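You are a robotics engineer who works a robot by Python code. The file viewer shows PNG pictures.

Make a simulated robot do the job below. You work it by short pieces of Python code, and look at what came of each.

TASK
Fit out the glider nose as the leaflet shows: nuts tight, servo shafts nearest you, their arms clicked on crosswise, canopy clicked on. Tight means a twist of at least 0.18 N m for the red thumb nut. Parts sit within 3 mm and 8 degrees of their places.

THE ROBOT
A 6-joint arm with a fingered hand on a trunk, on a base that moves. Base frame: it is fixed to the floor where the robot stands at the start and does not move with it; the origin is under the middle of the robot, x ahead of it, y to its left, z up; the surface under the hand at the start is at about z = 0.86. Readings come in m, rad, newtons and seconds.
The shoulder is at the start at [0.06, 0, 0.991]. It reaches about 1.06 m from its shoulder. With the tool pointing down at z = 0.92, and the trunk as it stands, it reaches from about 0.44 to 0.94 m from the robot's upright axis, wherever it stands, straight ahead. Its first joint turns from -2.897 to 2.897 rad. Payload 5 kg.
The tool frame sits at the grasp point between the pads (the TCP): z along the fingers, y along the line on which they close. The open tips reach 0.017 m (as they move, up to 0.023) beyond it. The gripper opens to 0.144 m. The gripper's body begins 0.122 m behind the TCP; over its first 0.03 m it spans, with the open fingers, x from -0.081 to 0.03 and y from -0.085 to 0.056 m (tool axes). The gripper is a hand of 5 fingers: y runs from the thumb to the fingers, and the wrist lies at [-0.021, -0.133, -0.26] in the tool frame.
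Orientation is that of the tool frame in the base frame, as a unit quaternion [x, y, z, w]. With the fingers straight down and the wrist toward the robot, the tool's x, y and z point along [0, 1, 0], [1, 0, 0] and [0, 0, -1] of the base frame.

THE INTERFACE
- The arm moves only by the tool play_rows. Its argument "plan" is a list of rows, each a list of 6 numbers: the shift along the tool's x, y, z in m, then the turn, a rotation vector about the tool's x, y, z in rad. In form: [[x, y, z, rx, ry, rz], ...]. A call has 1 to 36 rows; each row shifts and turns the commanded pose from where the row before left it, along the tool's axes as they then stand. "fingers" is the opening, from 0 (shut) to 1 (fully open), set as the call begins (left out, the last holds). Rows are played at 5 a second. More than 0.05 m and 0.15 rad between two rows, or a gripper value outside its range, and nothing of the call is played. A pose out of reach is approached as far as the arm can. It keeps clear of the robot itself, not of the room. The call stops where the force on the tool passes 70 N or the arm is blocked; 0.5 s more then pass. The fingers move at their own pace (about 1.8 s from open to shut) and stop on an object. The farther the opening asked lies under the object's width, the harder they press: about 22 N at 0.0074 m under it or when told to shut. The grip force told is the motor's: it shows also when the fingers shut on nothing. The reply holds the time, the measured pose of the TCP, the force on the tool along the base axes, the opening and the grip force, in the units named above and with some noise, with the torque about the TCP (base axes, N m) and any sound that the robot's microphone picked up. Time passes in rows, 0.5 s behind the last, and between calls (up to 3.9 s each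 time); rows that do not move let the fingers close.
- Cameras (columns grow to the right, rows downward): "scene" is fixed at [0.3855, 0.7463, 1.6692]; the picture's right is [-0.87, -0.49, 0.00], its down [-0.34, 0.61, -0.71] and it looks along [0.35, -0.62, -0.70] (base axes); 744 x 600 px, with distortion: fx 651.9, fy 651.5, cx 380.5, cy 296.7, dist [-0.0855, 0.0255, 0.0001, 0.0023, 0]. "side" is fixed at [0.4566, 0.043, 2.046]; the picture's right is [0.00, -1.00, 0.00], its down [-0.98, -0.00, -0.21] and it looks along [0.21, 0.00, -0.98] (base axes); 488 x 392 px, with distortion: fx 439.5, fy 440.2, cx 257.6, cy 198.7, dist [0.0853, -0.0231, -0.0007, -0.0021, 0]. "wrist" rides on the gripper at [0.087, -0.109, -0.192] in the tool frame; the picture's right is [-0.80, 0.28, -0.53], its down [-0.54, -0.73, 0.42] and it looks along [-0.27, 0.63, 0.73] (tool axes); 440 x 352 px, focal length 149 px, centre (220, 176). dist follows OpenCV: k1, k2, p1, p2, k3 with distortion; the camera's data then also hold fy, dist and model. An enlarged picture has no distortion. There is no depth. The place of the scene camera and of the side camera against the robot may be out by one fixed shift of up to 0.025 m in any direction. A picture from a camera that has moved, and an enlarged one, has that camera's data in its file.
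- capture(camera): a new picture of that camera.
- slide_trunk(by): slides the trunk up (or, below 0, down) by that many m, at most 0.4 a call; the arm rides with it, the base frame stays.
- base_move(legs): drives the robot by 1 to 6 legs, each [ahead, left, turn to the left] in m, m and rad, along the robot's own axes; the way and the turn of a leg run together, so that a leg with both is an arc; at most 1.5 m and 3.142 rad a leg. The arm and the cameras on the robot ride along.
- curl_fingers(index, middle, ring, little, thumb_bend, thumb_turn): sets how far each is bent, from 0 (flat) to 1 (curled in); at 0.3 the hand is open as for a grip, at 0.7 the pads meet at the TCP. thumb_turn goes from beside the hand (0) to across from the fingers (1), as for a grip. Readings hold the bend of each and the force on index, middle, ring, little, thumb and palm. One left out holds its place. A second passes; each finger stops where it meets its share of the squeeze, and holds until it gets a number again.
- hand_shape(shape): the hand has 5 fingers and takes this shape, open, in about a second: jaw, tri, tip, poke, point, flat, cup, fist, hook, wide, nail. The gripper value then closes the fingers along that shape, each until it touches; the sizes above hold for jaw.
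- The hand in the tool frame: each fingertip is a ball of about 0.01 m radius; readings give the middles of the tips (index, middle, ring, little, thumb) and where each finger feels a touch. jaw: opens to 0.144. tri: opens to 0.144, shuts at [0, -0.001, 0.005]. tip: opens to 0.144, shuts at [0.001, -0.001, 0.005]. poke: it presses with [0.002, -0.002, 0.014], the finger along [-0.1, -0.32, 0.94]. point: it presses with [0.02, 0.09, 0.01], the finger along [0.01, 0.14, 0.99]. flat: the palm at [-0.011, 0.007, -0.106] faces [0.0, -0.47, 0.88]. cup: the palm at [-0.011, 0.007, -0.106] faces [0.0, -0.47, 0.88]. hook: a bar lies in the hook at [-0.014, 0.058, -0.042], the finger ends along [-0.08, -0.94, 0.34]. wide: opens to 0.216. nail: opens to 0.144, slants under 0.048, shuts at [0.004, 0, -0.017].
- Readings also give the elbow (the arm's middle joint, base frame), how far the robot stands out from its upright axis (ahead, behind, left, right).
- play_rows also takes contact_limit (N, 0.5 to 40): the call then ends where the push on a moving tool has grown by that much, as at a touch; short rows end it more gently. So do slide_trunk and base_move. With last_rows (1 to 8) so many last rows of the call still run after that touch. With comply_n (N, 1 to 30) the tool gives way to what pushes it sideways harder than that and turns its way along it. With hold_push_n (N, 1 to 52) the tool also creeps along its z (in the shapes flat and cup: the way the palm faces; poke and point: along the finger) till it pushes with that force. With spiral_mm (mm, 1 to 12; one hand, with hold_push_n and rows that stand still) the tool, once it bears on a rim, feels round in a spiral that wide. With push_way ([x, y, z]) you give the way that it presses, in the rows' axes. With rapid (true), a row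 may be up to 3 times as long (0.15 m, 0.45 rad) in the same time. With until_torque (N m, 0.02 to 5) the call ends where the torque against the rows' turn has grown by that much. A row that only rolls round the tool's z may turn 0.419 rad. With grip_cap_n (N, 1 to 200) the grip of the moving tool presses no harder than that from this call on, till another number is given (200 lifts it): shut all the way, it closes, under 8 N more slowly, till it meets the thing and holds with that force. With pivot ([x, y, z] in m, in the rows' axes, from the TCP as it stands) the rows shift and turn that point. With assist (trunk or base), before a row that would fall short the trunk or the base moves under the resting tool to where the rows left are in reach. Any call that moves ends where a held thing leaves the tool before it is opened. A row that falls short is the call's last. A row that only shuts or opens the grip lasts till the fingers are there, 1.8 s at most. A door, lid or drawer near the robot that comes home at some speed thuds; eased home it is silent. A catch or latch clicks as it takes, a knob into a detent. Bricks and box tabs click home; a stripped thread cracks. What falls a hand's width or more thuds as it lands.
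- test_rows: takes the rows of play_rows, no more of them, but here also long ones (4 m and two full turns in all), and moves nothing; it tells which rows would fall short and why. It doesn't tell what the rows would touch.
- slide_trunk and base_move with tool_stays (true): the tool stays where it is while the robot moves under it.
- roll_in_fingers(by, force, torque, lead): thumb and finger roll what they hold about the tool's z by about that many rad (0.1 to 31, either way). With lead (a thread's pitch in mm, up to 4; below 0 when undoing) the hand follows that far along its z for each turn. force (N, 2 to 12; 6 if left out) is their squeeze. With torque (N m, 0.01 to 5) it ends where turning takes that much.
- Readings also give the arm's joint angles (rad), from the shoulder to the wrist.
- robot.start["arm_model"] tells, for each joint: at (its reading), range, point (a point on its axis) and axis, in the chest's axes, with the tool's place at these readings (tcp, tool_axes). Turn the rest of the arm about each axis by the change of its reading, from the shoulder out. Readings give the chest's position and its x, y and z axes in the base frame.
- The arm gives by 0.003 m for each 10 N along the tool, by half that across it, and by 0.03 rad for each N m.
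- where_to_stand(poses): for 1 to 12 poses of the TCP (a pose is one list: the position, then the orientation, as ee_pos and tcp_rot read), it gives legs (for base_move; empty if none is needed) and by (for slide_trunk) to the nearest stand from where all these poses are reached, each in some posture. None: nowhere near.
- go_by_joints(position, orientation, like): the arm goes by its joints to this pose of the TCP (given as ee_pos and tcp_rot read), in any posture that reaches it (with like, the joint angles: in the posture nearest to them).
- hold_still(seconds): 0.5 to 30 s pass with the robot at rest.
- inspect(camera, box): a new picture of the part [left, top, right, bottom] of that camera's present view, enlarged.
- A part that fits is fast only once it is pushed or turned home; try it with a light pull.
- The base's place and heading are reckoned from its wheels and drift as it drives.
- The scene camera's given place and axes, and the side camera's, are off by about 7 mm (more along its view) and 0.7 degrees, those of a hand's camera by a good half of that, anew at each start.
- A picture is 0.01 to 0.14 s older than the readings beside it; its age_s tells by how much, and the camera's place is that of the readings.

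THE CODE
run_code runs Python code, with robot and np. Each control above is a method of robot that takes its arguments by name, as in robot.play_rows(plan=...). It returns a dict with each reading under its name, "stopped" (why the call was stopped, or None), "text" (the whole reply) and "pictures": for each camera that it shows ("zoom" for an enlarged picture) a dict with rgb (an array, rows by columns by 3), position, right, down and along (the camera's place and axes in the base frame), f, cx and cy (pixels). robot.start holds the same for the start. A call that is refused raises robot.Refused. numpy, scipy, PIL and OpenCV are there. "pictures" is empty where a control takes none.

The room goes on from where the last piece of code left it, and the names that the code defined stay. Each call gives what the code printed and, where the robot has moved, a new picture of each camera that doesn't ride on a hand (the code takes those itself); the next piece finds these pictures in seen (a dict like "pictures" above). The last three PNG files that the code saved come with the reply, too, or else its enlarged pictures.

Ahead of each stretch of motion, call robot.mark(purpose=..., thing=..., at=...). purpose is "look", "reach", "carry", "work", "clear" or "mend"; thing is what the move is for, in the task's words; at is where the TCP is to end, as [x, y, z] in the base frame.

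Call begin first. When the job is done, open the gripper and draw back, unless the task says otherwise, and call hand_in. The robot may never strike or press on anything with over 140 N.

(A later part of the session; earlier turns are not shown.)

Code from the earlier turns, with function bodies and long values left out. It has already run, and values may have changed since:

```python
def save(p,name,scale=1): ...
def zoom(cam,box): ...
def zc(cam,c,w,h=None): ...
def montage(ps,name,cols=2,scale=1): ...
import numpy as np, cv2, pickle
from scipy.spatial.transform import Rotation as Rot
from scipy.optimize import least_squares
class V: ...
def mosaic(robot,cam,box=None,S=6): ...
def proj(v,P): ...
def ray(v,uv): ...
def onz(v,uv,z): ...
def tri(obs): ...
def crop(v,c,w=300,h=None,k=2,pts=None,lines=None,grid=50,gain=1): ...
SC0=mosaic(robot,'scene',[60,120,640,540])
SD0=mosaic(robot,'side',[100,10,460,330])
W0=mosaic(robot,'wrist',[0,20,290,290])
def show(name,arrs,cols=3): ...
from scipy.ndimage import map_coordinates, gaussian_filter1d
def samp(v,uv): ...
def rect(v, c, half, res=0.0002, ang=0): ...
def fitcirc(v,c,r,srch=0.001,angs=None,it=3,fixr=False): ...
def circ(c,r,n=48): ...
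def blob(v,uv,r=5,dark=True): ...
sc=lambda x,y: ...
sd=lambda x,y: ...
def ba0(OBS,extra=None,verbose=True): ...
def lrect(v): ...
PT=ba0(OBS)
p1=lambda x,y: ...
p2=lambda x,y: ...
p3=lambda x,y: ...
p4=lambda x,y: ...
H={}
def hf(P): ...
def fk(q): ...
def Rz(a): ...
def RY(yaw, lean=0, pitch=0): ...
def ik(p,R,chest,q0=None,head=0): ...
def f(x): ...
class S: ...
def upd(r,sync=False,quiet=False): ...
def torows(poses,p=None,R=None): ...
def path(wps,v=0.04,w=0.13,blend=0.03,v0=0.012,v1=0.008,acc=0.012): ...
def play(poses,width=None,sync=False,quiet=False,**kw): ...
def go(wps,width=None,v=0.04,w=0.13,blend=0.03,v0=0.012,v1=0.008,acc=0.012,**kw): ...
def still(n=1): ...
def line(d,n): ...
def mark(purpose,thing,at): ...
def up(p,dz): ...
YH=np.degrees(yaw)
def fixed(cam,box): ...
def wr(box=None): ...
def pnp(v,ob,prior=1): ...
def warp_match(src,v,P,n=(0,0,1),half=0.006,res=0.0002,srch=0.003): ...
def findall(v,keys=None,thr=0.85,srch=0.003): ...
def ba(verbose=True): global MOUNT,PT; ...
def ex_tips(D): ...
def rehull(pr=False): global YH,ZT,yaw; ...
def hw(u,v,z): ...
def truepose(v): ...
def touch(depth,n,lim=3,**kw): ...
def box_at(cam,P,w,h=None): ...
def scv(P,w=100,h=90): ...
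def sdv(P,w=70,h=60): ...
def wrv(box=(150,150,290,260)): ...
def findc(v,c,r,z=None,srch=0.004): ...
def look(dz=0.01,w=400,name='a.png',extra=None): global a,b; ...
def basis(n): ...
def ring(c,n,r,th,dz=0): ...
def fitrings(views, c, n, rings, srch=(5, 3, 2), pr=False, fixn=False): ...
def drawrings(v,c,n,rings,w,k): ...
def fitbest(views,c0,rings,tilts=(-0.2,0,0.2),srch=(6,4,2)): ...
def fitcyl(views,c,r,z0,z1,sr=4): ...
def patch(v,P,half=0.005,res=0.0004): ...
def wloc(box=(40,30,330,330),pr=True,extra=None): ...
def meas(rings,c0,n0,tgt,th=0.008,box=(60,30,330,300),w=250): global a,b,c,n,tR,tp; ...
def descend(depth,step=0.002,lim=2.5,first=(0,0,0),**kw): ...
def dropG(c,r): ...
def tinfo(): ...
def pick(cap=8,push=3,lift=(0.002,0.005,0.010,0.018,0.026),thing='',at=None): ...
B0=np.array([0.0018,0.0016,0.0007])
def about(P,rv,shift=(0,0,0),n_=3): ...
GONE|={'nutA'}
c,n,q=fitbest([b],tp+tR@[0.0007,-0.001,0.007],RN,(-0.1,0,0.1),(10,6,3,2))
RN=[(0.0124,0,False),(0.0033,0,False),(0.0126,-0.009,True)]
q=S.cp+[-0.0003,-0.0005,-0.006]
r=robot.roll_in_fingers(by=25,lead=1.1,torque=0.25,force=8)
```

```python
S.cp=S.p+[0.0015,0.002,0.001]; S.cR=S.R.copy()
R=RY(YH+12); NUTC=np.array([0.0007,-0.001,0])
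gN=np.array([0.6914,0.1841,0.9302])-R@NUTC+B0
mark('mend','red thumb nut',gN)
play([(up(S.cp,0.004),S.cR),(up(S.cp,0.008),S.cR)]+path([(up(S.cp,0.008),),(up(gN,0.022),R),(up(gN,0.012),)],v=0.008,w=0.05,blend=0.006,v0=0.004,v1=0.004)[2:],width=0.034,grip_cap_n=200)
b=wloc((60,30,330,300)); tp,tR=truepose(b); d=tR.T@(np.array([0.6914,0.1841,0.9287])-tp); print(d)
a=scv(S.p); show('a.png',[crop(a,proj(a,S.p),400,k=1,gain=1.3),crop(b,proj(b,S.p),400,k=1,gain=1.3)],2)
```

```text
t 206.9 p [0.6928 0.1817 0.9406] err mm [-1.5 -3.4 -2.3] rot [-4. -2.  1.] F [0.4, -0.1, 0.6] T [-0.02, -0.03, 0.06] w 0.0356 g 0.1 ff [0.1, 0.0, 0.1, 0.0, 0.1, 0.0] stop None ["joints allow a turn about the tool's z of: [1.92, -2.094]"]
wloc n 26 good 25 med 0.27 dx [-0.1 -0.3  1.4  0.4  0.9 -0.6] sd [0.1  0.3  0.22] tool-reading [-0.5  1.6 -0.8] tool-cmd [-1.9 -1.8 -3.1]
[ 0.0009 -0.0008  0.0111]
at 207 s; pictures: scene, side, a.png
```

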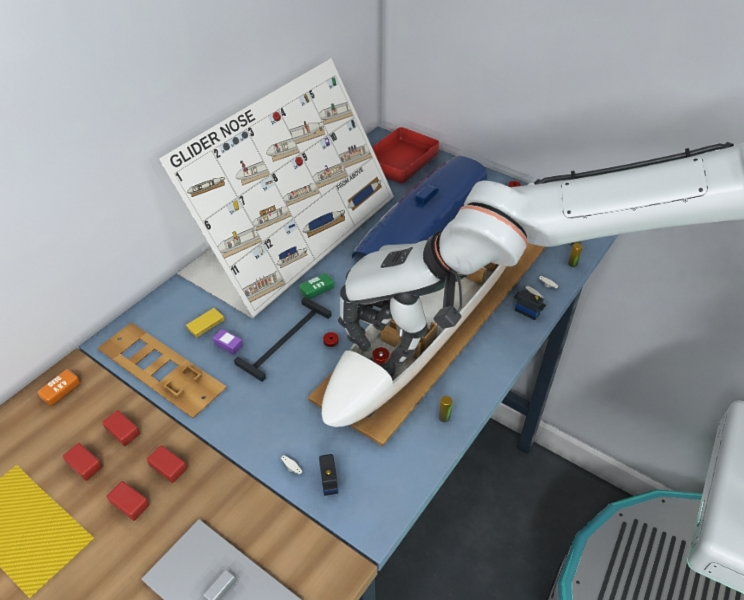

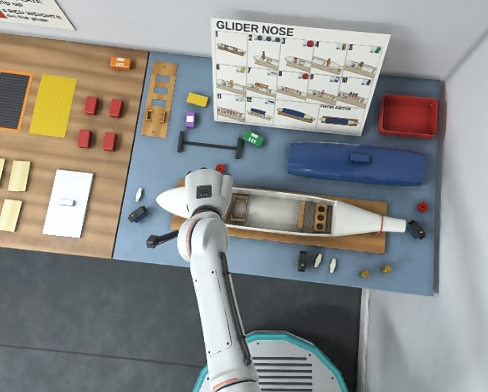

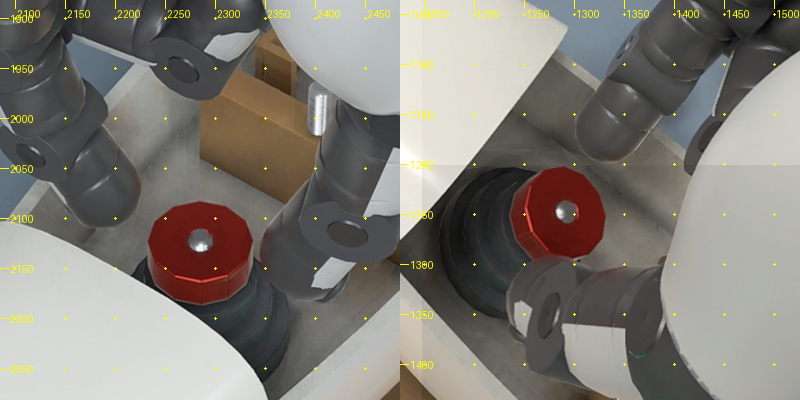

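```python
def phase(v,c,dz=0,r=0.0126):
    th=np.radians(np.arange(0,360,2.)); s=np.linspace(-0.0012,0.0012,49)
    P=np.array(c)+[0,0,dz]+np.stack([np.cos(th),np.sin(th),0*th],-1)[:,None,:]*(r+s)[None,:,None]
    I=samp(v,proj(v,P)); red=I[...,0]-(I[...,1]+I[...,2])/2
    ok=(red[:,:6].min(1)>30)&(red[:,-4:].max(1)<15)
    rr=(red/ (red[:,:6].mean(1,keepdims=True)+1e-6)).clip(0,1).sum(1)*(s[1]-s[0])
    A=np.stack([np.ones_like(th),np.cos(th),np.sin(th),np.cos(2*th),np.sin(2*th),np.cos(12*th),np.sin(12*th)],1)
    x=np.linalg.lstsq(A[ok],rr[ok],rcond=None)[0]
    return round(float(np.degrees(np.arctan2(x[6],x[5]))/12),1),round(float(np.hypot(x[5],x[6])*1000),2),int(ok.sum())
cN=np.array([0.6913,0.1842,0.9287]); print(phase(a,cN),phase(b,cN))
play(line([0,0,-0.010],3))
mark('work','red thumb nut',S.cp)
play(still(3),width=0,grip_cap_n=22); tinfo()
def twist(ang,step,tq):
    p0,R0=S.cp.copy(),S.cR.copy(); n_=int(round(ang/step))
    rows=[[0,0,0,0,0,step]]*n_
    r=robot.play_rows(plan=rows,until_torque=tq,pivot=[float(x) for x in NUTC])
    Rm=Rot.from_quat(r['tcp_rot']).as_matrix(); t=Rot.from_matrix(R0.T@Rm).as_rotvec()[2] if r['stopped'] else ang
    S.cR=R0@Rot.from_rotvec([0,0,t]).as_matrix(); S.cp=p0+R0@NUTC-S.cR@NUTC; upd(r); print('turned',t); tinfo(); return r
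twist(0.6,0.025,0.22)
a=scv(cN); b=wrv(); print(phase(a,cN)); show('a.png',[crop(a,proj(a,S.p),300,k=1.5,gain=1.3),crop(b,proj(b,S.p),300,k=1.5,gain=1.3)],2)
```

```text
(0.8, 0.13, 112) (1.2, 0.12, 121)
t 207.8 p [0.6924 0.1837 0.9299] err mm [-1.9 -1.4 -3. ] rot [-3. -0. -1.] F [-0.1, 0.0, 0.7] T [-0.02, -0.04, 0.0] w 0.0356 g 0.2 ff [0.0, 0.0, 0.0, 0.0, 0.0, 0.0] stop None ["joints allow a turn about the tool's z of: [1.92, 0.0]"]
t 209.7 p [0.6925 0.1833 0.9298] err mm [-1.8 -1.8 -3.1] rot [-1. -1. -5.] F [0.0, -0.9, 0.5] T [0.01, -0.02, -0.07] w 0.0215 g 21.8 ff [18.6, 0.0, 0.1, 0.1, 18.7, 0.0] stop None ['mean force: [-0.01, -0.36, -0.05]', 'touch: [[0.0017, 0.0116, 0.0054], -, -, -, [0.0001, -0.0128, 0.0045]]', "joints allow a turn about the tool's z of: [1.92, 0.0]"]
  tips [[0.0016, 0.0177, 0.0048], [0.001, -0.0217, 0.0042]]
t 215.6 p [0.691  0.182  0.9302] err mm [-2.9 -2.7 -2.7] rot [-2. -4. -0.] F [-1.7, -2.4, 0.9] T [0.02, 0.02, 0.2] w 0.021 g 21.9 ff [19.8, 0.0, 0.0, 0.0, 21.0, 0.0] stop stopped in row 20: the torque grew by the amount asked; the commanded pose is now the measured one ['touch: [[0.0, 0.011, 0.0056], -, -, -, [0.0008, -0.0128, 0.0045]]', "joints allow a turn about the tool's z of: [1.571, -0.524]", 'stopped in row 20: the torque grew by the amount asked; the commanded pose is now the measured one']
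turned 0.4681655117220333
  tips [[0.0016, 0.0177, 0.0048], [-0.0001, -0.0211, 0.0044]]
(-6.6, 0.12, 67)
at 216 s; pictures: scene, side, a.png
```

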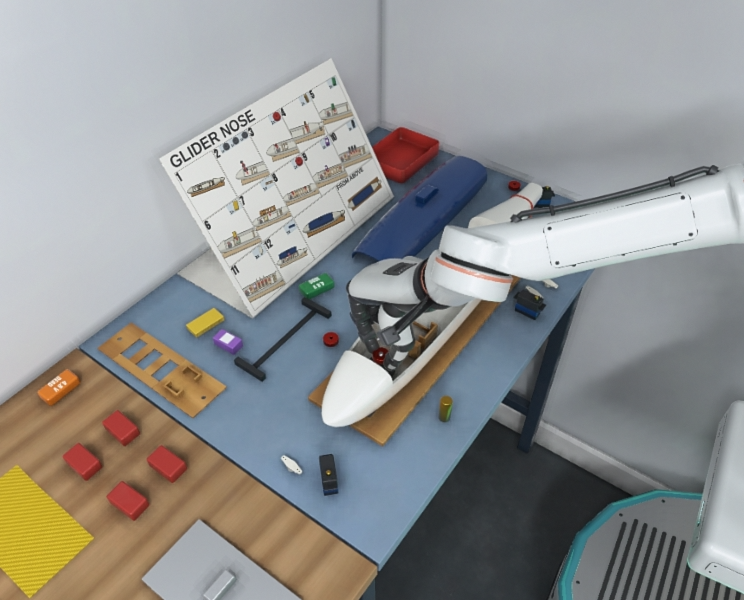

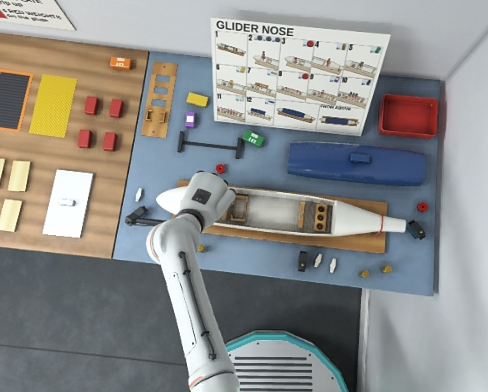

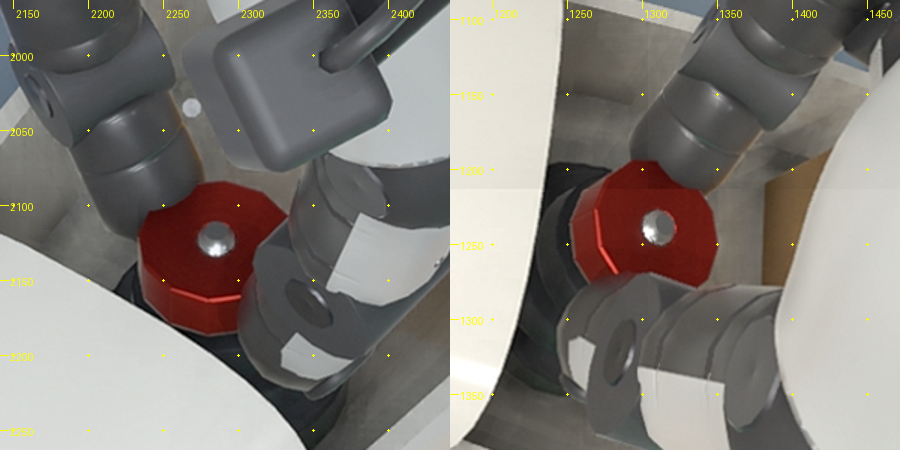

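```python
twist(0.12,0.02,0.09)
a=scv(cN); b=wrv(); print(phase(a,cN)); show('a.png',[crop(a,proj(a,S.p),300,k=1.5,gain=1.3),crop(b,proj(b,S.p),300,k=1.5,gain=1.3)],2)
```

```text
t 217.0 p [0.6905 0.1821 0.9305] err mm [-3.3 -2.5 -2.4] rot [ 4. -2.  6.] F [-1.5, -2.1, 0.0] T [-0.04, -0.02, 0.26] w 0.0205 g 21.7 ff [19.3, 0.1, 0.0, 0.0, 20.5, 0.1] stop None ['touch: [[-0.0005, 0.0115, 0.0055], -, -, -, [0.0012, -0.013, 0.0045]]', "joints allow a turn about the tool's z of: [1.396, -0.698]"]
turned 0.12
  tips [[0.0016, 0.0177, 0.0048], [-0.0001, -0.0211, 0.0044]]
(-11.6, 0.14, 58)
at 217 s; pictures: scene, side, a.png
```

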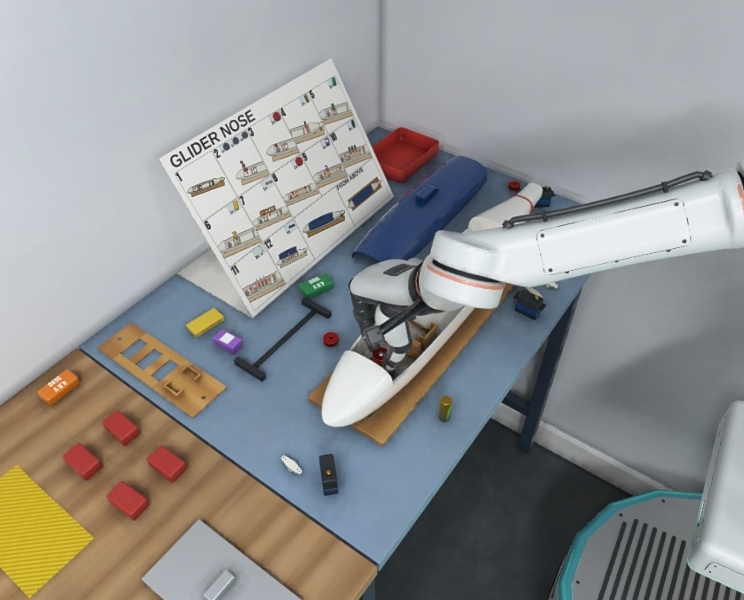

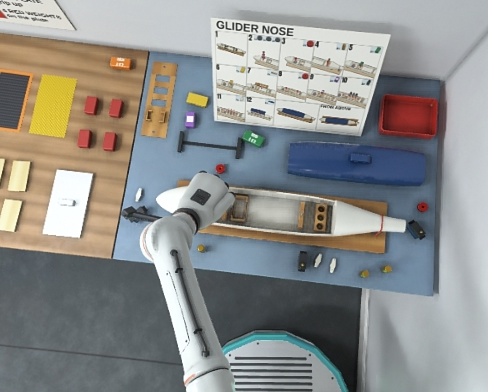

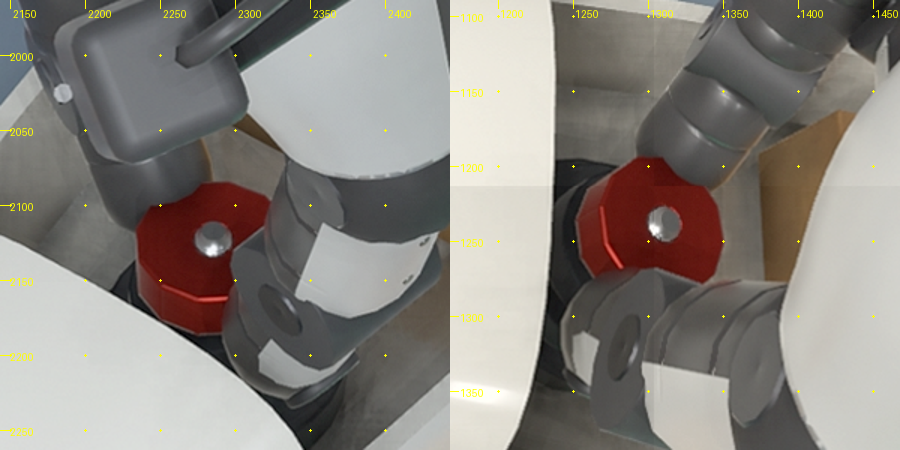

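```python
def fitrings(views,c,n,rings,srch=(5,3,2),pr=False,fixn=False,zprior=None):
    x=np.r_[c,n[0]/n[2],n[1]/n[2]]; th=np.linspace(0,2*np.pi,90,endpoint=False)
    for sr in srch:
        E=[]
        for v in views:
            for r,dz,sil in rings:
                nn=[x[3],x[4],1]; t=th; e1,e2,e3=basis(nn); dv=v.pos-x[:3]; t0=np.arctan2(dv@e2,dv@e1); dzs=dz
                if sil==1: t=th[np.cos(th-t0)>0.2]
                if sil==-1: t=th[np.cos(th-t0)<-0.2]
                if sil==2:
                    al=np.arccos(r/np.hypot(dv@e1,dv@e2)); t=np.r_[[t0+al]*25,[t0-al]*25]; dzs=np.tile(np.linspace(dz[0],dz[1],25),2)[:,None]
                p=proj(v,ring(x[:3],nn,r,t,dzs)); T=proj(v,ring(x[:3],nn,r,t+0.01,dzs))-proj(v,ring(x[:3],nn,r,t-0.01,dzs)); T/=np.linalg.norm(T,axis=1,keepdims=True); N=np.stack([T[:,1],-T[:,0]],1)
                s=np.arange(-sr-1.5,sr+1.51,0.25); I=gaussian_filter1d(samp(v,p[:,None]+N[:,None]*s[None,:,None]),2.5,axis=1)
                g=np.linalg.norm(np.gradient(I,axis=1),axis=2); j=g[:,6:-6].argmax(1)+6; gm=g[np.arange(len(t)),j]
                ok=(gm>0.5)&(j>6)&(j<len(s)-7)
                E.append((v,r,dzs[ok] if sil==2 else dzs,t[ok],(p+N*s[j][:,None])[ok],N[ok]))
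        def f(y):
            res=np.concatenate([((proj(v,ring(y[:3],[y[3],y[4],1],r,t,dz))-q)*N).sum(1) for v,r,dz,t,q,N in E])
            return np.r_[res,np.repeat((y[3:]-[n[0]/n[2],n[1]/n[2]])*(1e2 if fixn else 0.1),50 if fixn else 1),[] if zprior is None else [(y[2]-zprior)/0.001]*60]
        o=least_squares(f,x,loss='cauchy',f_scale=0.6,x_scale=[1e-3]*3+[0.05]*2); x=o.x
    return x[:3],basis([x[3],x[4],1])[2],float(np.mean(np.abs(o.fun)<0.7))
def drawrings(v,c,n,rings,w,k,cen=None):
    th=np.linspace(0,2*np.pi,40)
    return crop(v,proj(v,c if cen is None else cen),w,k=k,gain=1.3,lines=[proj(v,ring(c,n,r,th,dz)) for r,dz,s in rings if s!=2])
RG_=[(0.0084,-0.0008,-1),(0.0084,(-0.003,-0.042),2),(0.0084,-0.0445,1)]
for k,vs in {'slugA':[SC0,SD0,W0],'slugB':[SC0,W0,SD0],'slugC':[SC0,W0]}.items():
    o=fitrings(vs,PT[k],[0,0,1.],RG_,(4,2)); print(k,PT[k],o)
mark('clear','red thumb nut',up(S.cp,0.06))
play(still(2),width=0.031,grip_cap_n=200)
R=RY(YH); SLG=np.array([0.0012,-0.001,0.0018])
gA=PT['slugA']-R@SLG+B0
mark('reach','brass slug',gA)
go([(up(S.cp,0.055),),(up(gA,0.08),R),(up(gA,0.018),)],v=0.028,w=0.1,blend=0.025,v0=0.008,v1=0.006,acc=0.008)
b=wloc((60,30,330,300)); tp,tR=truepose(b); d=tR.T@(PT['slugA']-tp); print(d); tinfo()
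a=scv(S.p); a2=scv(cN); print(phase(a2,cN)); show('a.png',[crop(a,proj(a,S.p),400,k=1,gain=1.3),crop(b,proj(b,S.p),400,k=1,gain=1.3),crop(a2,proj(a2,cN),300,k=1.33,gain=1.3)],3)
```

```text
slugA [0.5771 0.1948 0.9031] (array([0.5775, 0.1948, 0.9032]), array([0.0114, 0.006 , 0.9999]), 0.5272727272727272)
slugB [ 0.5153 -0.2301  0.9033] (array([ 0.5149, -0.2307,  0.904 ]), array([ 0.0092, -0.0058,  0.9999]), 0.7240437158469946)
slugC [ 0.528  -0.2879  0.9031] (array([ 0.5274, -0.2889,  0.9038]), array([0.0004, 0.0061, 1.    ]), 0.6710526315789473)
t 218.5 p [0.6911 0.1839 0.9304] err mm [-2.7 -0.7 -2.5] rot [ 1. -2. -2.] F [0.4, 0.5, -0.3] T [0.0, -0.03, -0.02] w 0.0326 g 0.2 ff [0.0, 0.0, 0.0, 0.0, 0.1, 0.0] stop None ['mean force: [-0.44, -0.4, -0.17]', "joints allow a turn about the tool's z of: [1.396, -0.698]"]
t 221.3 p [0.5782 0.1937 0.9207] err mm [-1.5 -1.4 -2.9] rot [-2. -7.  1.] F [0.0, 0.2, 0.4] T [-0.01, 0.01, 0.0] w 0.0326 g 0.0 ff [0.1, 0.0, 0.0, 0.1, 0.1, 0.1] stop None ["joints allow a turn about the tool's z of: [3.491, -0.175]"]
wloc n 40 good 36 med 0.17 dx [-0.3 -0.2  1.2  1.6  0.7  1.4] sd [0.12 0.2  0.12] tool-reading [ 0.1 -0.9 -0.9] tool-cmd [-1.5 -2.3 -3.8]
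[ 0.0019 -0.0015  0.0166]
  tips [[0.0016, 0.0247, 0.0049], [0.0006, -0.027, 0.0028]]
(-12.0, 0.15, 112)
at 221 s; pictures: scene, side, a.png
```

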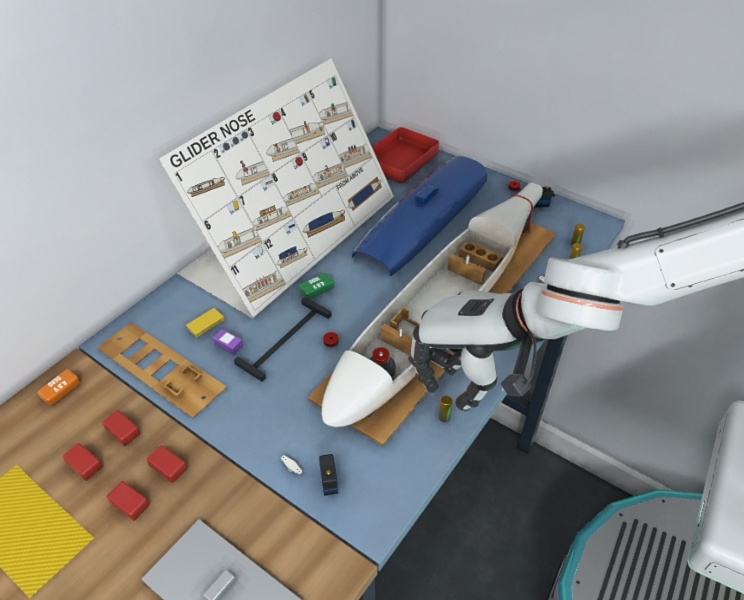

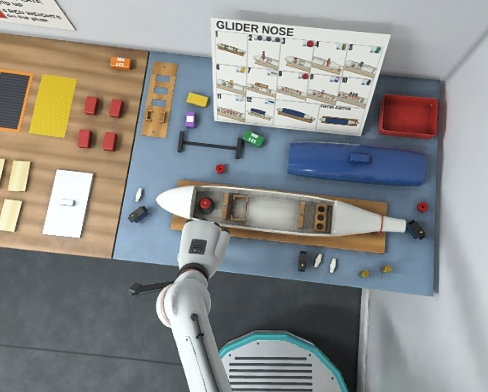

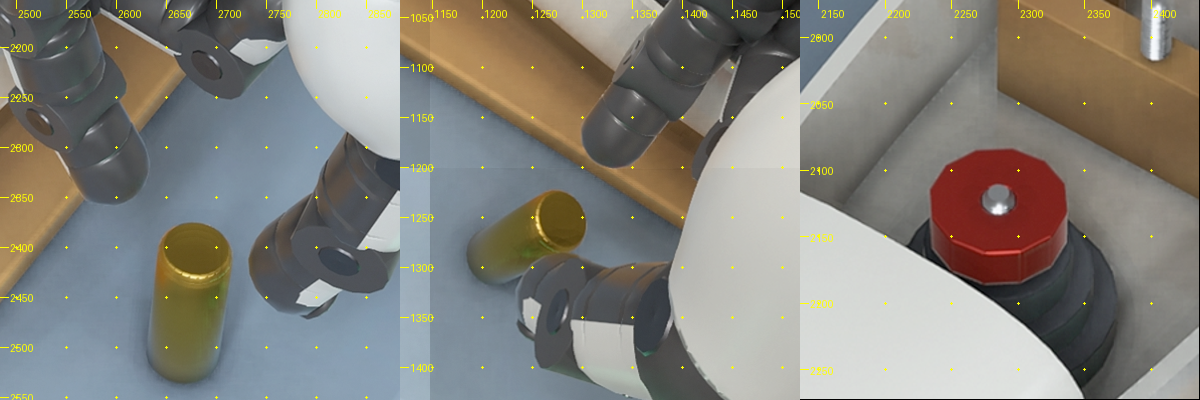

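```python
SLG=np.array([0.0012,-0.0012,0.0010])
def grab(d,target,cap=10,n_=3,**kw):
    play(line(S.cR@(np.array(d)-target),n_),quiet=True)
    play(still(2),width=0,grip_cap_n=cap); tinfo()
grab(d,SLG)
BR=np.array([0.0015,0.0012,0.002])
R=RY(YH); hov=up(PT['rack1'],0.005+0.045)-R@SLG+BR
mark('carry','brass slug',up(hov,-0.02))
go([(up(S.cp,0.10),),(up(hov,0.04),R),(hov,)],v=0.04,blend=0.03,v0=0.008,v1=0.005,acc=0.008)
def meas_slug(c0,tgt,views='ab'):
    global a,b,c,n,tp,tR
    a=scv(up(c0,-0.02),70,70); b=wloc((60,30,330,320)); tp,tR=truepose(b); c0=tp+tR@SLG
    vs=[{'a':a,'b':b}[k] for k in views]
    c,n,q=fitrings(vs,c0,[0,0,1.],RG_,(7,5,3,2),zprior=c0[2] if len(vs)==1 else None)
    err=c-0.045*n-tgt
    print('c',c,'n',n,'q',round(q,2),'tool',tR.T@(c-tp),'err mm',(err*1000).round(2))
    show('a.png',[drawrings(a,c,n,RG_,280,1.5,up(c,-0.03)),drawrings(b,c,n,RG_,240,1.75,up(c,-0.025))],2)
    return err
err=meas_slug(hov,PT['rack1'])
```

```text
t 223.7 p [0.5786 0.1938 0.9046] err mm [-0.9 -2.  -3.4] rot [-2. -7.  1.] F [1.1, 0.0, -0.3] T [-0.04, -0.01, 0.02] w 0.015 g 10.2 ff [8.0, 0.1, 0.0, 0.0, 8.2, 0.0] stop None ['mean force: [0.03, 0.07, 0.04]', 'touch: [[0.0019, 0.0076, 0.0051], -, -, -, [0.0006, -0.0094, 0.0032]]', "joints allow a turn about the tool's z of: [3.491, -0.175]"]
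  tips [[0.0021, 0.0148, 0.0062], [0.0, -0.0188, 0.0028]]
t 228.2 p [ 0.6804 -0.1241  0.9585] err mm [-3.7 -2.2 -5.1] rot [ 1. -1. -5.] F [-0.4, -0.4, -1.5] T [-0.03, -0.02, 0.02] w 0.0146 g 10.0 ff [8.5, 0.0, 0.0, 0.0, 8.6, 0.1] stop None ['touch: [[0.002, 0.0083, 0.0053], -, -, -, [0.0006, -0.0096, 0.0034]]', "joints allow a turn about the tool's z of: [2.269, -1.92]"]
wloc n 50 good 44 med 0.22 dx [ 0.9 -1.5  1.8  0.5  0.8  1.4] sd [0.09 0.07 0.09] tool-reading [ 0.4 -0.7  0.4] tool-cmd [-3.2 -2.9 -4.7]
c [ 0.6803 -0.1222  0.9588] n [0.0215 0.0039 0.9998] q 0.71 tool [ 0.0025 -0.0008  0.0001] err mm [-2.17 -0.57  3.23]
at 228 s; pictures: scene, side, a.png
```

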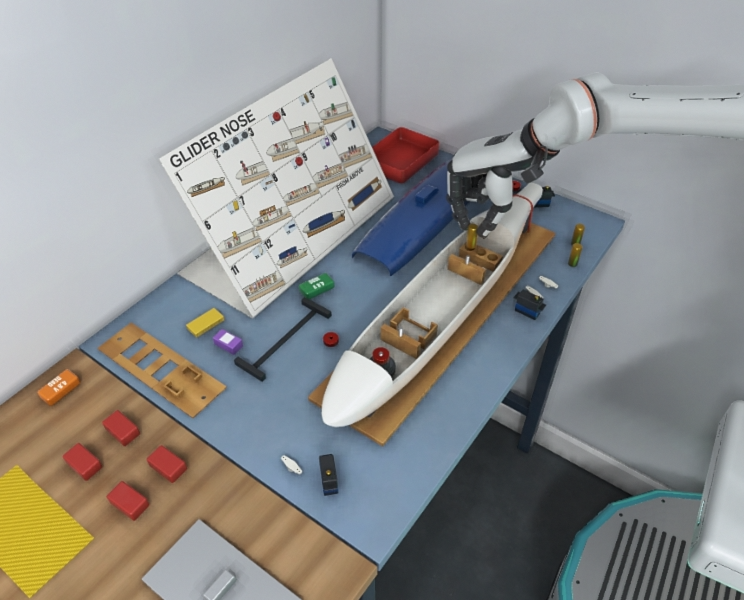

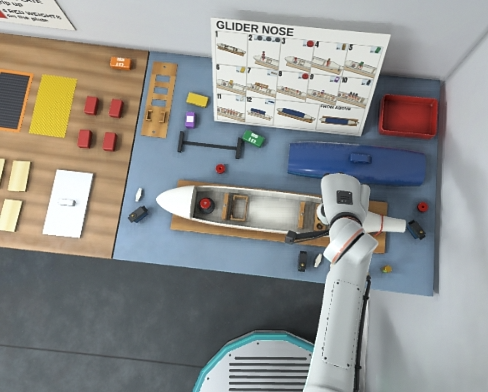

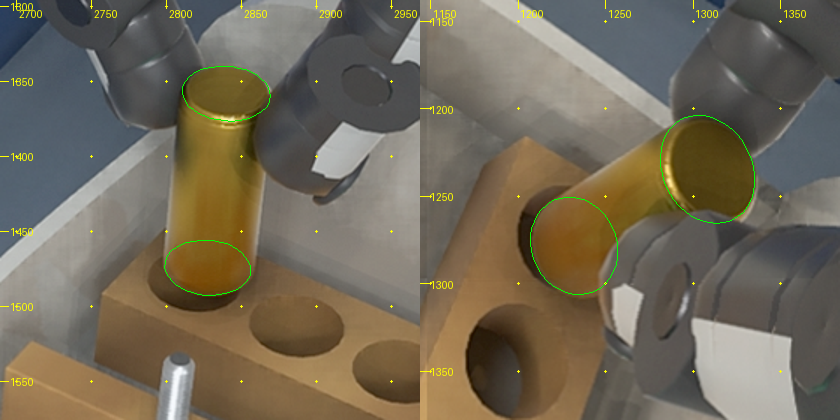

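```python
play(line([-err[0]*0.9,-err[1],-0.001],1),quiet=True)
descend(0.0205,step=0.003,lim=3.5); tinfo()
err=meas_slug(S.p,PT['rack1'])
```

```text
t 230.4 p [ 0.6819 -0.1227  0.9381] err mm [-4.1 -1.4 -4. ] rot [ 1. -1. -5.] F [-0.1, -0.5, 0.0] T [0.03, -0.02, -0.02] w 0.0146 g 9.8 ff [8.5, 0.0, 0.0, 0.0, 8.9, 0.0] stop None ['touch: [[0.0012, 0.0079, 0.0049], -, -, -, [0.0008, -0.0096, 0.0038]]', "joints allow a turn about the tool's z of: [0.0, -1.92]"]
  tips [[0.0008, 0.0151, 0.0047], [-0.0002, -0.0173, 0.0042]]
wloc n 45 good 38 med 0.25 dx [ 0.9 -0.4  1.   0.5  2.4  0.8] sd [0.09 0.08 0.1 ] tool-reading [ 1.2 -1.   0.5] tool-cmd [-2.9 -2.4 -3.5]
c [ 0.6826 -0.1212  0.9383] n [ 0.0147 -0.0047  0.9999] q 0.63 tool [ 0.0024 -0.0008  0.0003] err mm [  0.39   0.79 -17.23]
at 230 s; pictures: scene, side, a.png
```

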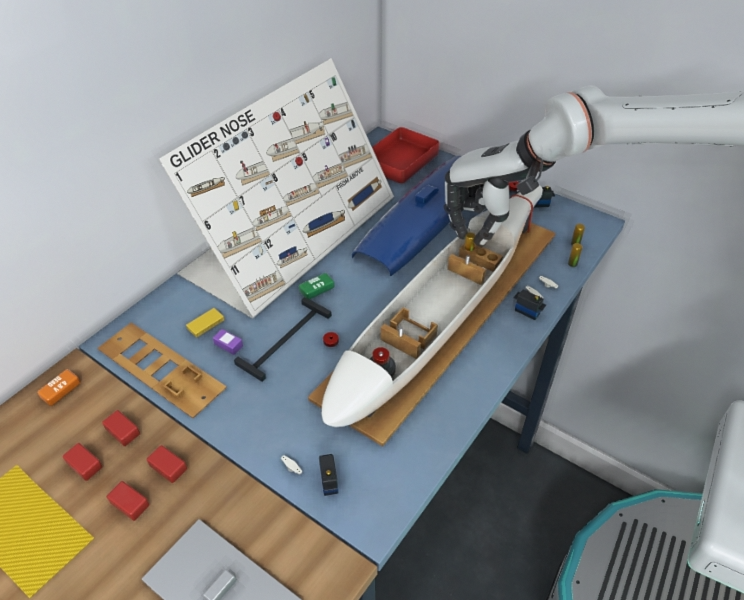

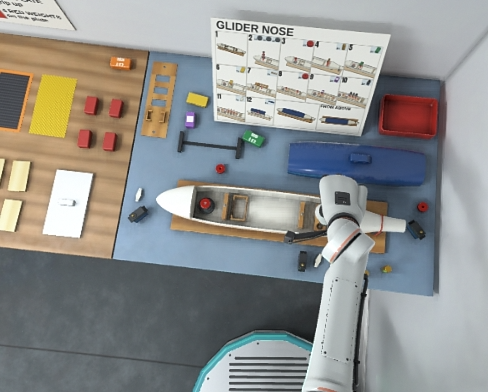

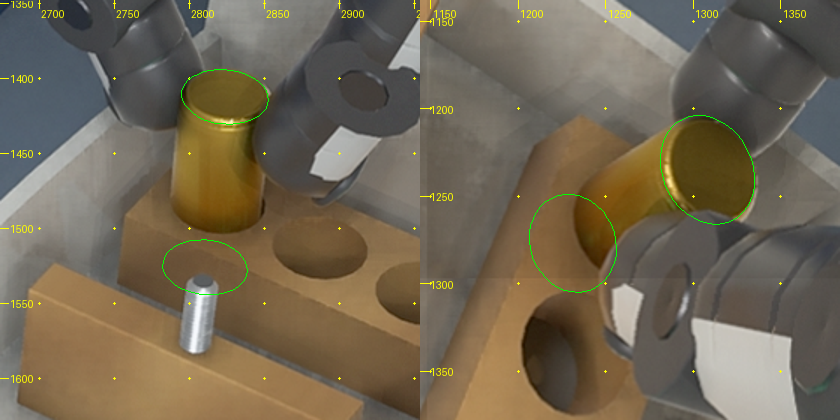

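```python
dropG(PT['rack1'],0.04); GONE|={'rack1'}
def off(): return S.cp-tp
OFF=off()
mark('clear','brass slug',up(S.cp,0.05))
play(still(2),width=0.027,quiet=True)
gB=PT['slugB']-R@SLG+OFF
mark('reach','brass slug',gB)
go([(up(S.cp,0.055),),(up(gB,0.085),R),(up(gB,0.017),)],v=0.03,blend=0.025,v0=0.008,v1=0.006,acc=0.008)
b=wloc((30,30,330,320)); tp,tR=truepose(b); d=tR.T@(PT['slugB']-tp); print(d); tinfo()
a=scv(S.p); a2=scv(PT['rack1']); show('a.png',[crop(a,proj(a,S.p),400,k=1,gain=1.3),crop(b,proj(b,S.p),400,k=1,gain=1.3,pts=proj(b,PT['slugB'])),crop(a2,proj(a2,PT['rack2']),300,k=1.33,gain=1.3)],3)
```

```text
t 235.2 p [ 0.5149 -0.2315  0.9219] err mm [-4.4 -2.5 -2.9] rot [ 1. -1. -5.] F [-0.1, -0.9, -0.7] T [0.02, -0.02, 0.01] w 0.0272 g 0.1 ff [0.0, 0.0, 0.0, 0.0, 0.1, 0.0] stop None ["joints allow a turn about the tool's z of: [0.175, -1.571]"]
wloc n 26 good 26 med 0.18 dx [-0.9 -0.9  1.5  1.2  0.8  0.2] sd [0.06 0.11 0.3 ] tool-reading [ 0.3  0.5 -0.3] tool-cmd [-4.1 -2.  -3.2]
[ 0.0009 -0.0001  0.0183]
  tips [[-0.0013, 0.0229, 0.0062], [-0.0005, -0.0245, 0.0033]]
at 235 s; pictures: scene, side, a.png
```

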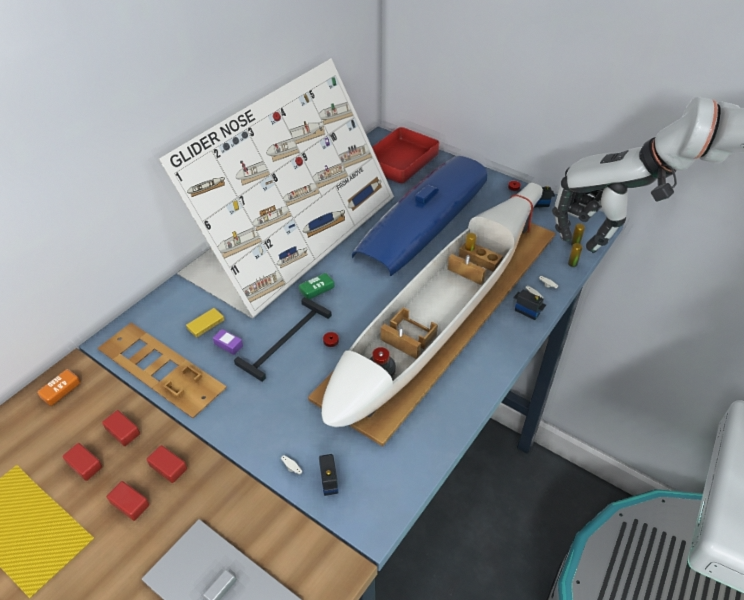

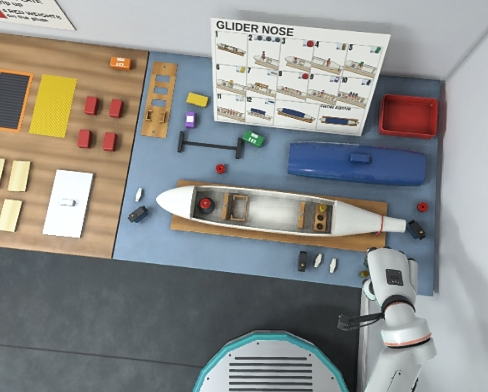

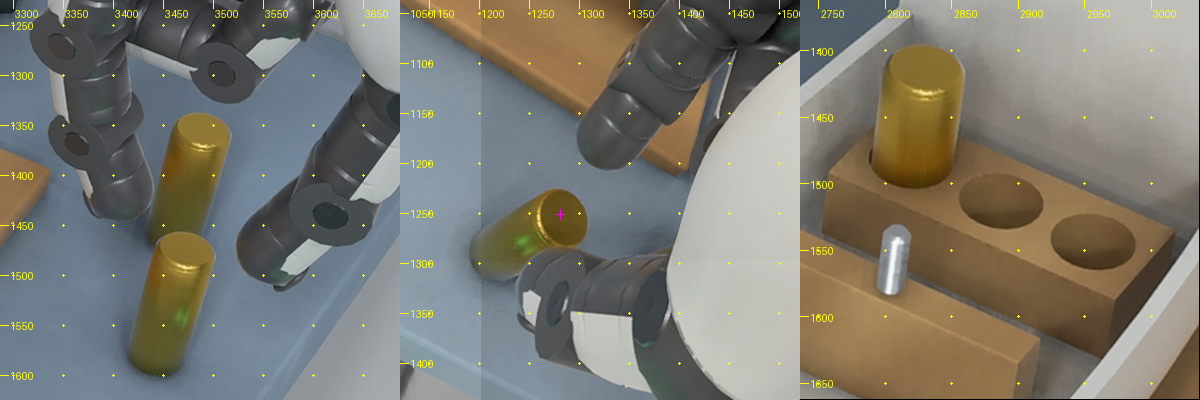

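```python
SLG=np.array([0.0009,-0.0010,0.0010])
grab(d,SLG); OFF=np.array([0.0036,0.0022,0.0038])
hov=up(PT['rack3'],0.004+0.045)-R@SLG+OFF
mark('carry','brass slug',up(hov,-0.02))
go([(up(S.cp,0.10),),(up(hov,0.04),R),(hov,)],v=0.035,blend=0.03,v0=0.008,v1=0.005,acc=0.008)
err=meas_slug(hov,PT['rack3'])
```

```text
t 237.7 p [ 0.5165 -0.2316  0.9041] err mm [-3.7 -2.4 -3.4] rot [-0. -3. -5.] F [0.2, 0.4, 0.2] T [0.04, 0.0, 0.03] w 0.0128 g 10.3 ff [8.7, 0.0, 0.0, 0.1, 8.7, 0.1] stop None ['mean force: [-0.04, 0.02, 0.09]', 'touch: [[0.0008, 0.007, 0.0059], -, -, -, [-0.0004, -0.0106, 0.0043]]', "joints allow a turn about the tool's z of: [0.175, -1.745]"]
  tips [[0.002, 0.0141, 0.0071], [0.0003, -0.0199, 0.0039]]
t 240.9 p [ 0.6372 -0.1175  0.9612] err mm [-3.1 -1.9 -3.2] rot [ 1. -1. -5.] F [-0.2, -0.3, -0.8] T [-0.02, 0.0, 0.03] w 0.0125 g 10.3 ff [8.9, 0.0, 0.0, 0.0, 8.8, 0.0] stop None ['touch: [[0.002, 0.0072, 0.0061], -, -, -, [0.0013, -0.0112, 0.0039]]', "joints allow a turn about the tool's z of: [0.0, -1.92]"]
wloc n 44 good 40 med 0.2 dx [-0.4 -0.7  0.3 -0.   1.2  0.8] sd [0.13 0.1  0.16] tool-reading [ 0.3 -0.7 -0.4] tool-cmd [-2.7 -2.6 -3.6]
c [ 0.6353 -0.1163  0.9617] n [0.0049 0.0039 1.    ] q 0.74 tool [ 0.0016 -0.0025 -0.001 ] err mm [-0.73  0.31  6.16]
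at 241 s; pictures: scene, side, a.png
```

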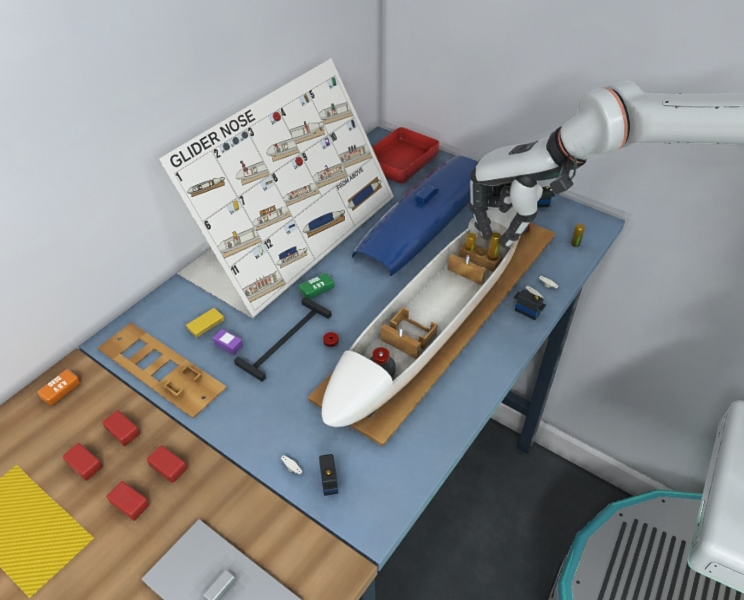

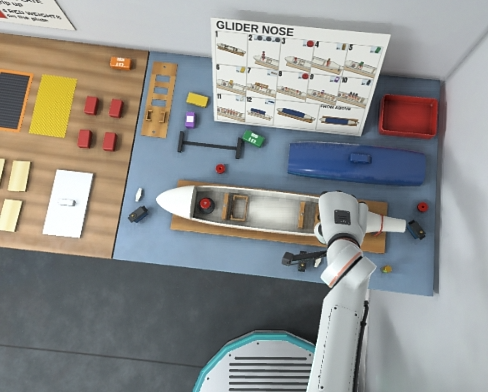

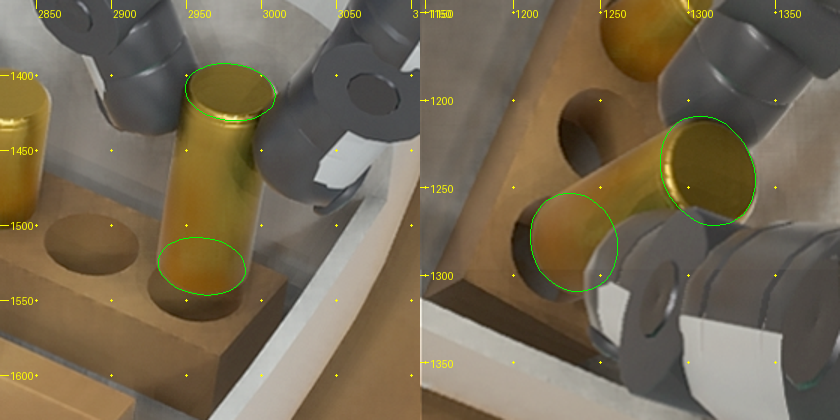

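```python
OFF=off(); GONE|={'rack3','rack2'}
play(line([-err[0]*0.7,-err[1],-0.003],1),quiet=True)
descend(0.020,step=0.003,lim=3.5); tinfo()
if S.p[2]<0.945:
    mark('clear','brass slug',up(S.cp,0.05))
    play(still(2),width=0.025,quiet=True)
    R=RY(YH-15)
    gC=PT['slugC']-R@SLG+[0.004,0.002,0.003]
    mark('reach','brass slug',gC)
    go([(up(S.cp,0.055),),(up(gC,0.085),R),(up(gC,0.017),)],v=0.03,blend=0.025,v0=0.008,v1=0.006,acc=0.008)
    b=wloc((30,30,330,320)); tp,tR=truepose(b); d=tR.T@(PT['slugC']-tp); print(d); tinfo()
a=scv(S.p); a2=scv(PT['rack1']); show('a.png',[crop(a,proj(a,S.p),400,k=1,gain=1.3),crop(b,proj(b,S.p),400,k=1,gain=1.3,pts=proj(b,PT['slugC'])),crop(a2,proj(a2,PT['rack2']),300,k=1.33,gain=1.3)],3)
```

```text
t 243.3 p [ 0.6376 -0.1185  0.9415] err mm [-3.2 -2.6  0.1] rot [ 1. -1. -5.] F [0.8, -0.7, 0.6] T [0.01, 0.05, -0.02] w 0.0118 g 10.0 ff [9.8, 0.0, 0.1, 0.0, 11.4, 0.0] stop None ['touch: [[0.0019, 0.0075, 0.0057], -, -, -, [0.001, -0.0133, 0.006]]', "joints allow a turn about the tool's z of: [0.0, -1.92]"]
  tips [[0.002, 0.0141, 0.0071], [0.0011, -0.019, 0.0038]]
t 248.4 p [ 0.5281 -0.2887  0.92  ] err mm [-4.5 -1.6 -4.1] rot [ 3. -5. -2.] F [-0.1, -0.4, 0.6] T [0.01, 0.0, 0.0] w 0.0245 g 0.1 ff [0.1, 0.0, 0.0, 0.0, 0.0, 0.0] stop None ["joints allow a turn about the tool's z of: [0.0, -1.745]"]
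wloc n 12 good 11 med 0.18 dx [ 0.2 -1.7  0.4  1.8 -3.6  1.3] sd [1.11 1.13 0.61] tool-reading [ 0.9 -0.9 -0.7] tool-cmd [-3.6 -2.4 -4.8]
[ 0.001  -0.0016  0.0162]
  tips [[0.0, 0.0227, 0.0062], [-0.0002, -0.0238, 0.0047]]
at 248 s; pictures: scene, side, a.png
```

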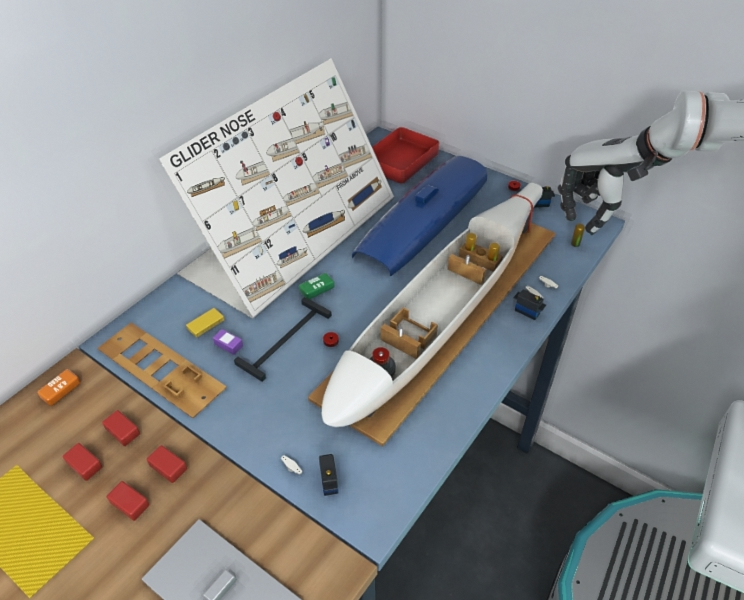

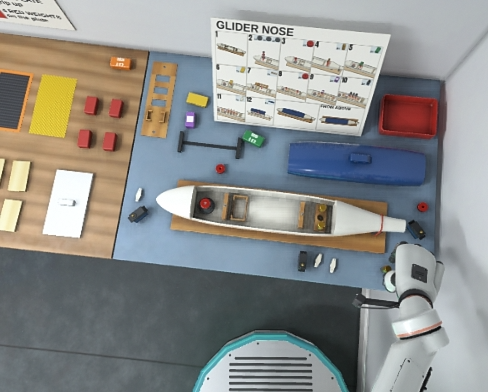

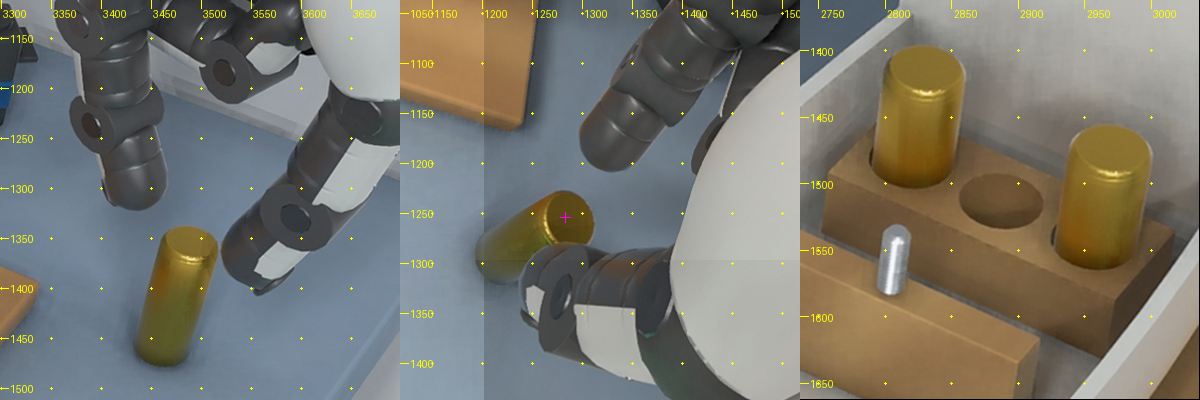

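```python
SLG=np.array([0.0009,-0.0012,0.0022])
grab(d,SLG); OFF=np.array([0.003,0.0022,0.0038]); R=RY(YH-59)
hov=up(PT['rack2'],0.005+0.045)-R@SLG+OFF
mark('carry','brass slug',up(hov,-0.02))
P=path([(up(S.cp,0.11),RY(YH-20)),(up(hov,0.05),R),(hov,)],v=0.035,blend=0.03,v0=0.008,v1=0.005,acc=0.008)
print(robot.test_rows(plan=torows(P))['text'].split('\n')[0]); play(P)
err=meas_slug(hov,PT['rack2'],'b')
```

```text
t 251.0 p [ 0.5277 -0.2889  0.9073] err mm [-4.5 -2.1 -2.8] rot [ 2. -6. -2.] F [0.8, 0.1, 0.3] T [0.0, -0.05, 0.03] w 0.0129 g 10.2 ff [9.6, 0.0, 0.0, 0.0, 9.8, 0.1] stop None ['mean force: [-0.24, 0.27, 0.18]', 'touch: [[0.001, 0.0092, 0.0059], -, -, -, [0.001, -0.0096, 0.0041]]', "joints allow a turn about the tool's z of: [0.0, -1.92]"]
  tips [[0.0021, 0.0162, 0.0059], [0.0002, -0.0176, 0.0043]]
every row is in reach
t 254.5 p [ 0.6577 -0.1203  0.9637] err mm [-3.6 -1.8 -2.9] rot [ 2. -8. -3.] F [0.5, 0.4, -1.5] T [0.02, 0.0, 0.01] w 0.0129 g 9.5 ff [9.6, 0.0, 0.0, 0.0, 9.6, 0.0] stop None ['touch: [[0.0011, 0.0091, 0.0051], -, -, -, [0.0008, -0.0089, 0.0032]]', "joints allow a turn about the tool's z of: [1.396, -2.967]"]
wloc n 19 good 16 med 0.14 dx [ 1.3  0.5  0.1 -0.6  0.6  0.1] sd [0.29 0.32 0.22] tool-reading [ 2.  -0.9 -0.7] tool-cmd [-1.6 -2.7 -3.6]
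c [ 0.6599 -0.1213  0.9608] n [ 0.0054 -0.0328  0.9994] q 0.8 tool [0.0001 0.0001 0.0022] err mm [ 1.03 -0.55  5.22]
at 255 s; pictures: scene, side, a.png
```

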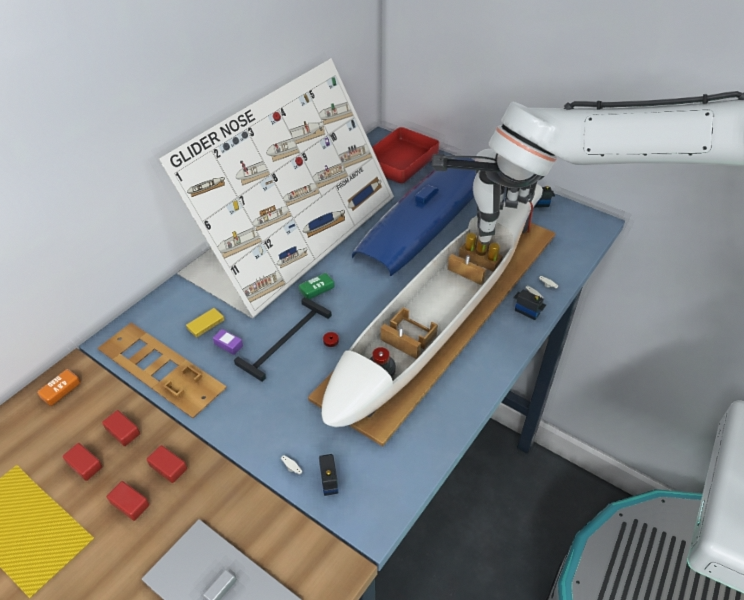

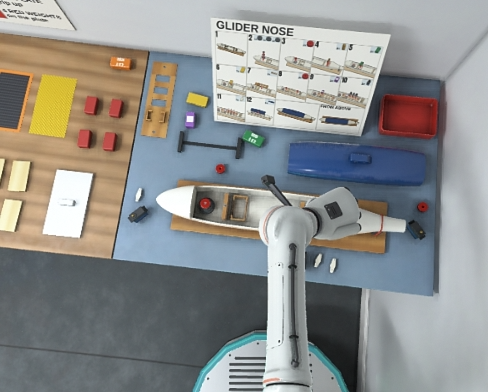

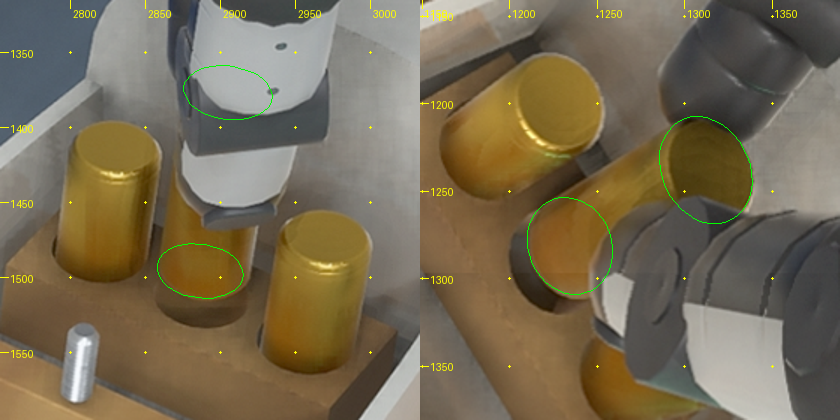

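```python
c,n,q=fitrings([a,b],c,[0,0,1.],[(0.0084,(-0.025,-0.042),2),(0.0084,-0.0445,1),(0.0084,-0.0008,-1)],(4,3,2)); err=c-0.045*n-PT['rack2']; print(c,n,q,err*1000)
e=np.clip(err,-0.001,0.001)
play(line([-e[0],-e[1],-0.002],1),quiet=True)
descend(0.021,step=0.0025,lim=3); tinfo()
look(-0.02)
```

```text
[ 0.6598 -0.1218  0.9601] [ 0.004  -0.0327  0.9995] 0.6772486772486772 [ 0.9936 -1.0942  4.5237]
t 256.9 p [ 0.658  -0.1178  0.9534] err mm [0. 0. 0.] rot [0. 0. 0.] F [0.9, 0.6, 0.2] T [-0.02, -0.01, 0.01] w 0.0122 g 9.7 ff [11.1, 0.0, 0.0, 0.1, 9.3, 0.1] stop stopped in row 6: the force on the tool changed by as much as was asked; the commanded pose now lies on the row's line, as far along as the tool got ['touch: [[0.0005, 0.0078, 0.0063], -, -, -, [0.0011, -0.0093, 0.0054]]', "joints allow a turn about the tool's z of: [1.396, -0.873]", "stopped in row 6: the force on the tool changed by as much as was asked; the commanded pose now lies on the row's line, as far along as the tool got"]
  tips [[0.0021, 0.0162, 0.0059], [0.0006, -0.0178, 0.0056]]
at 257 s; pictures: scene, side, a.png
```

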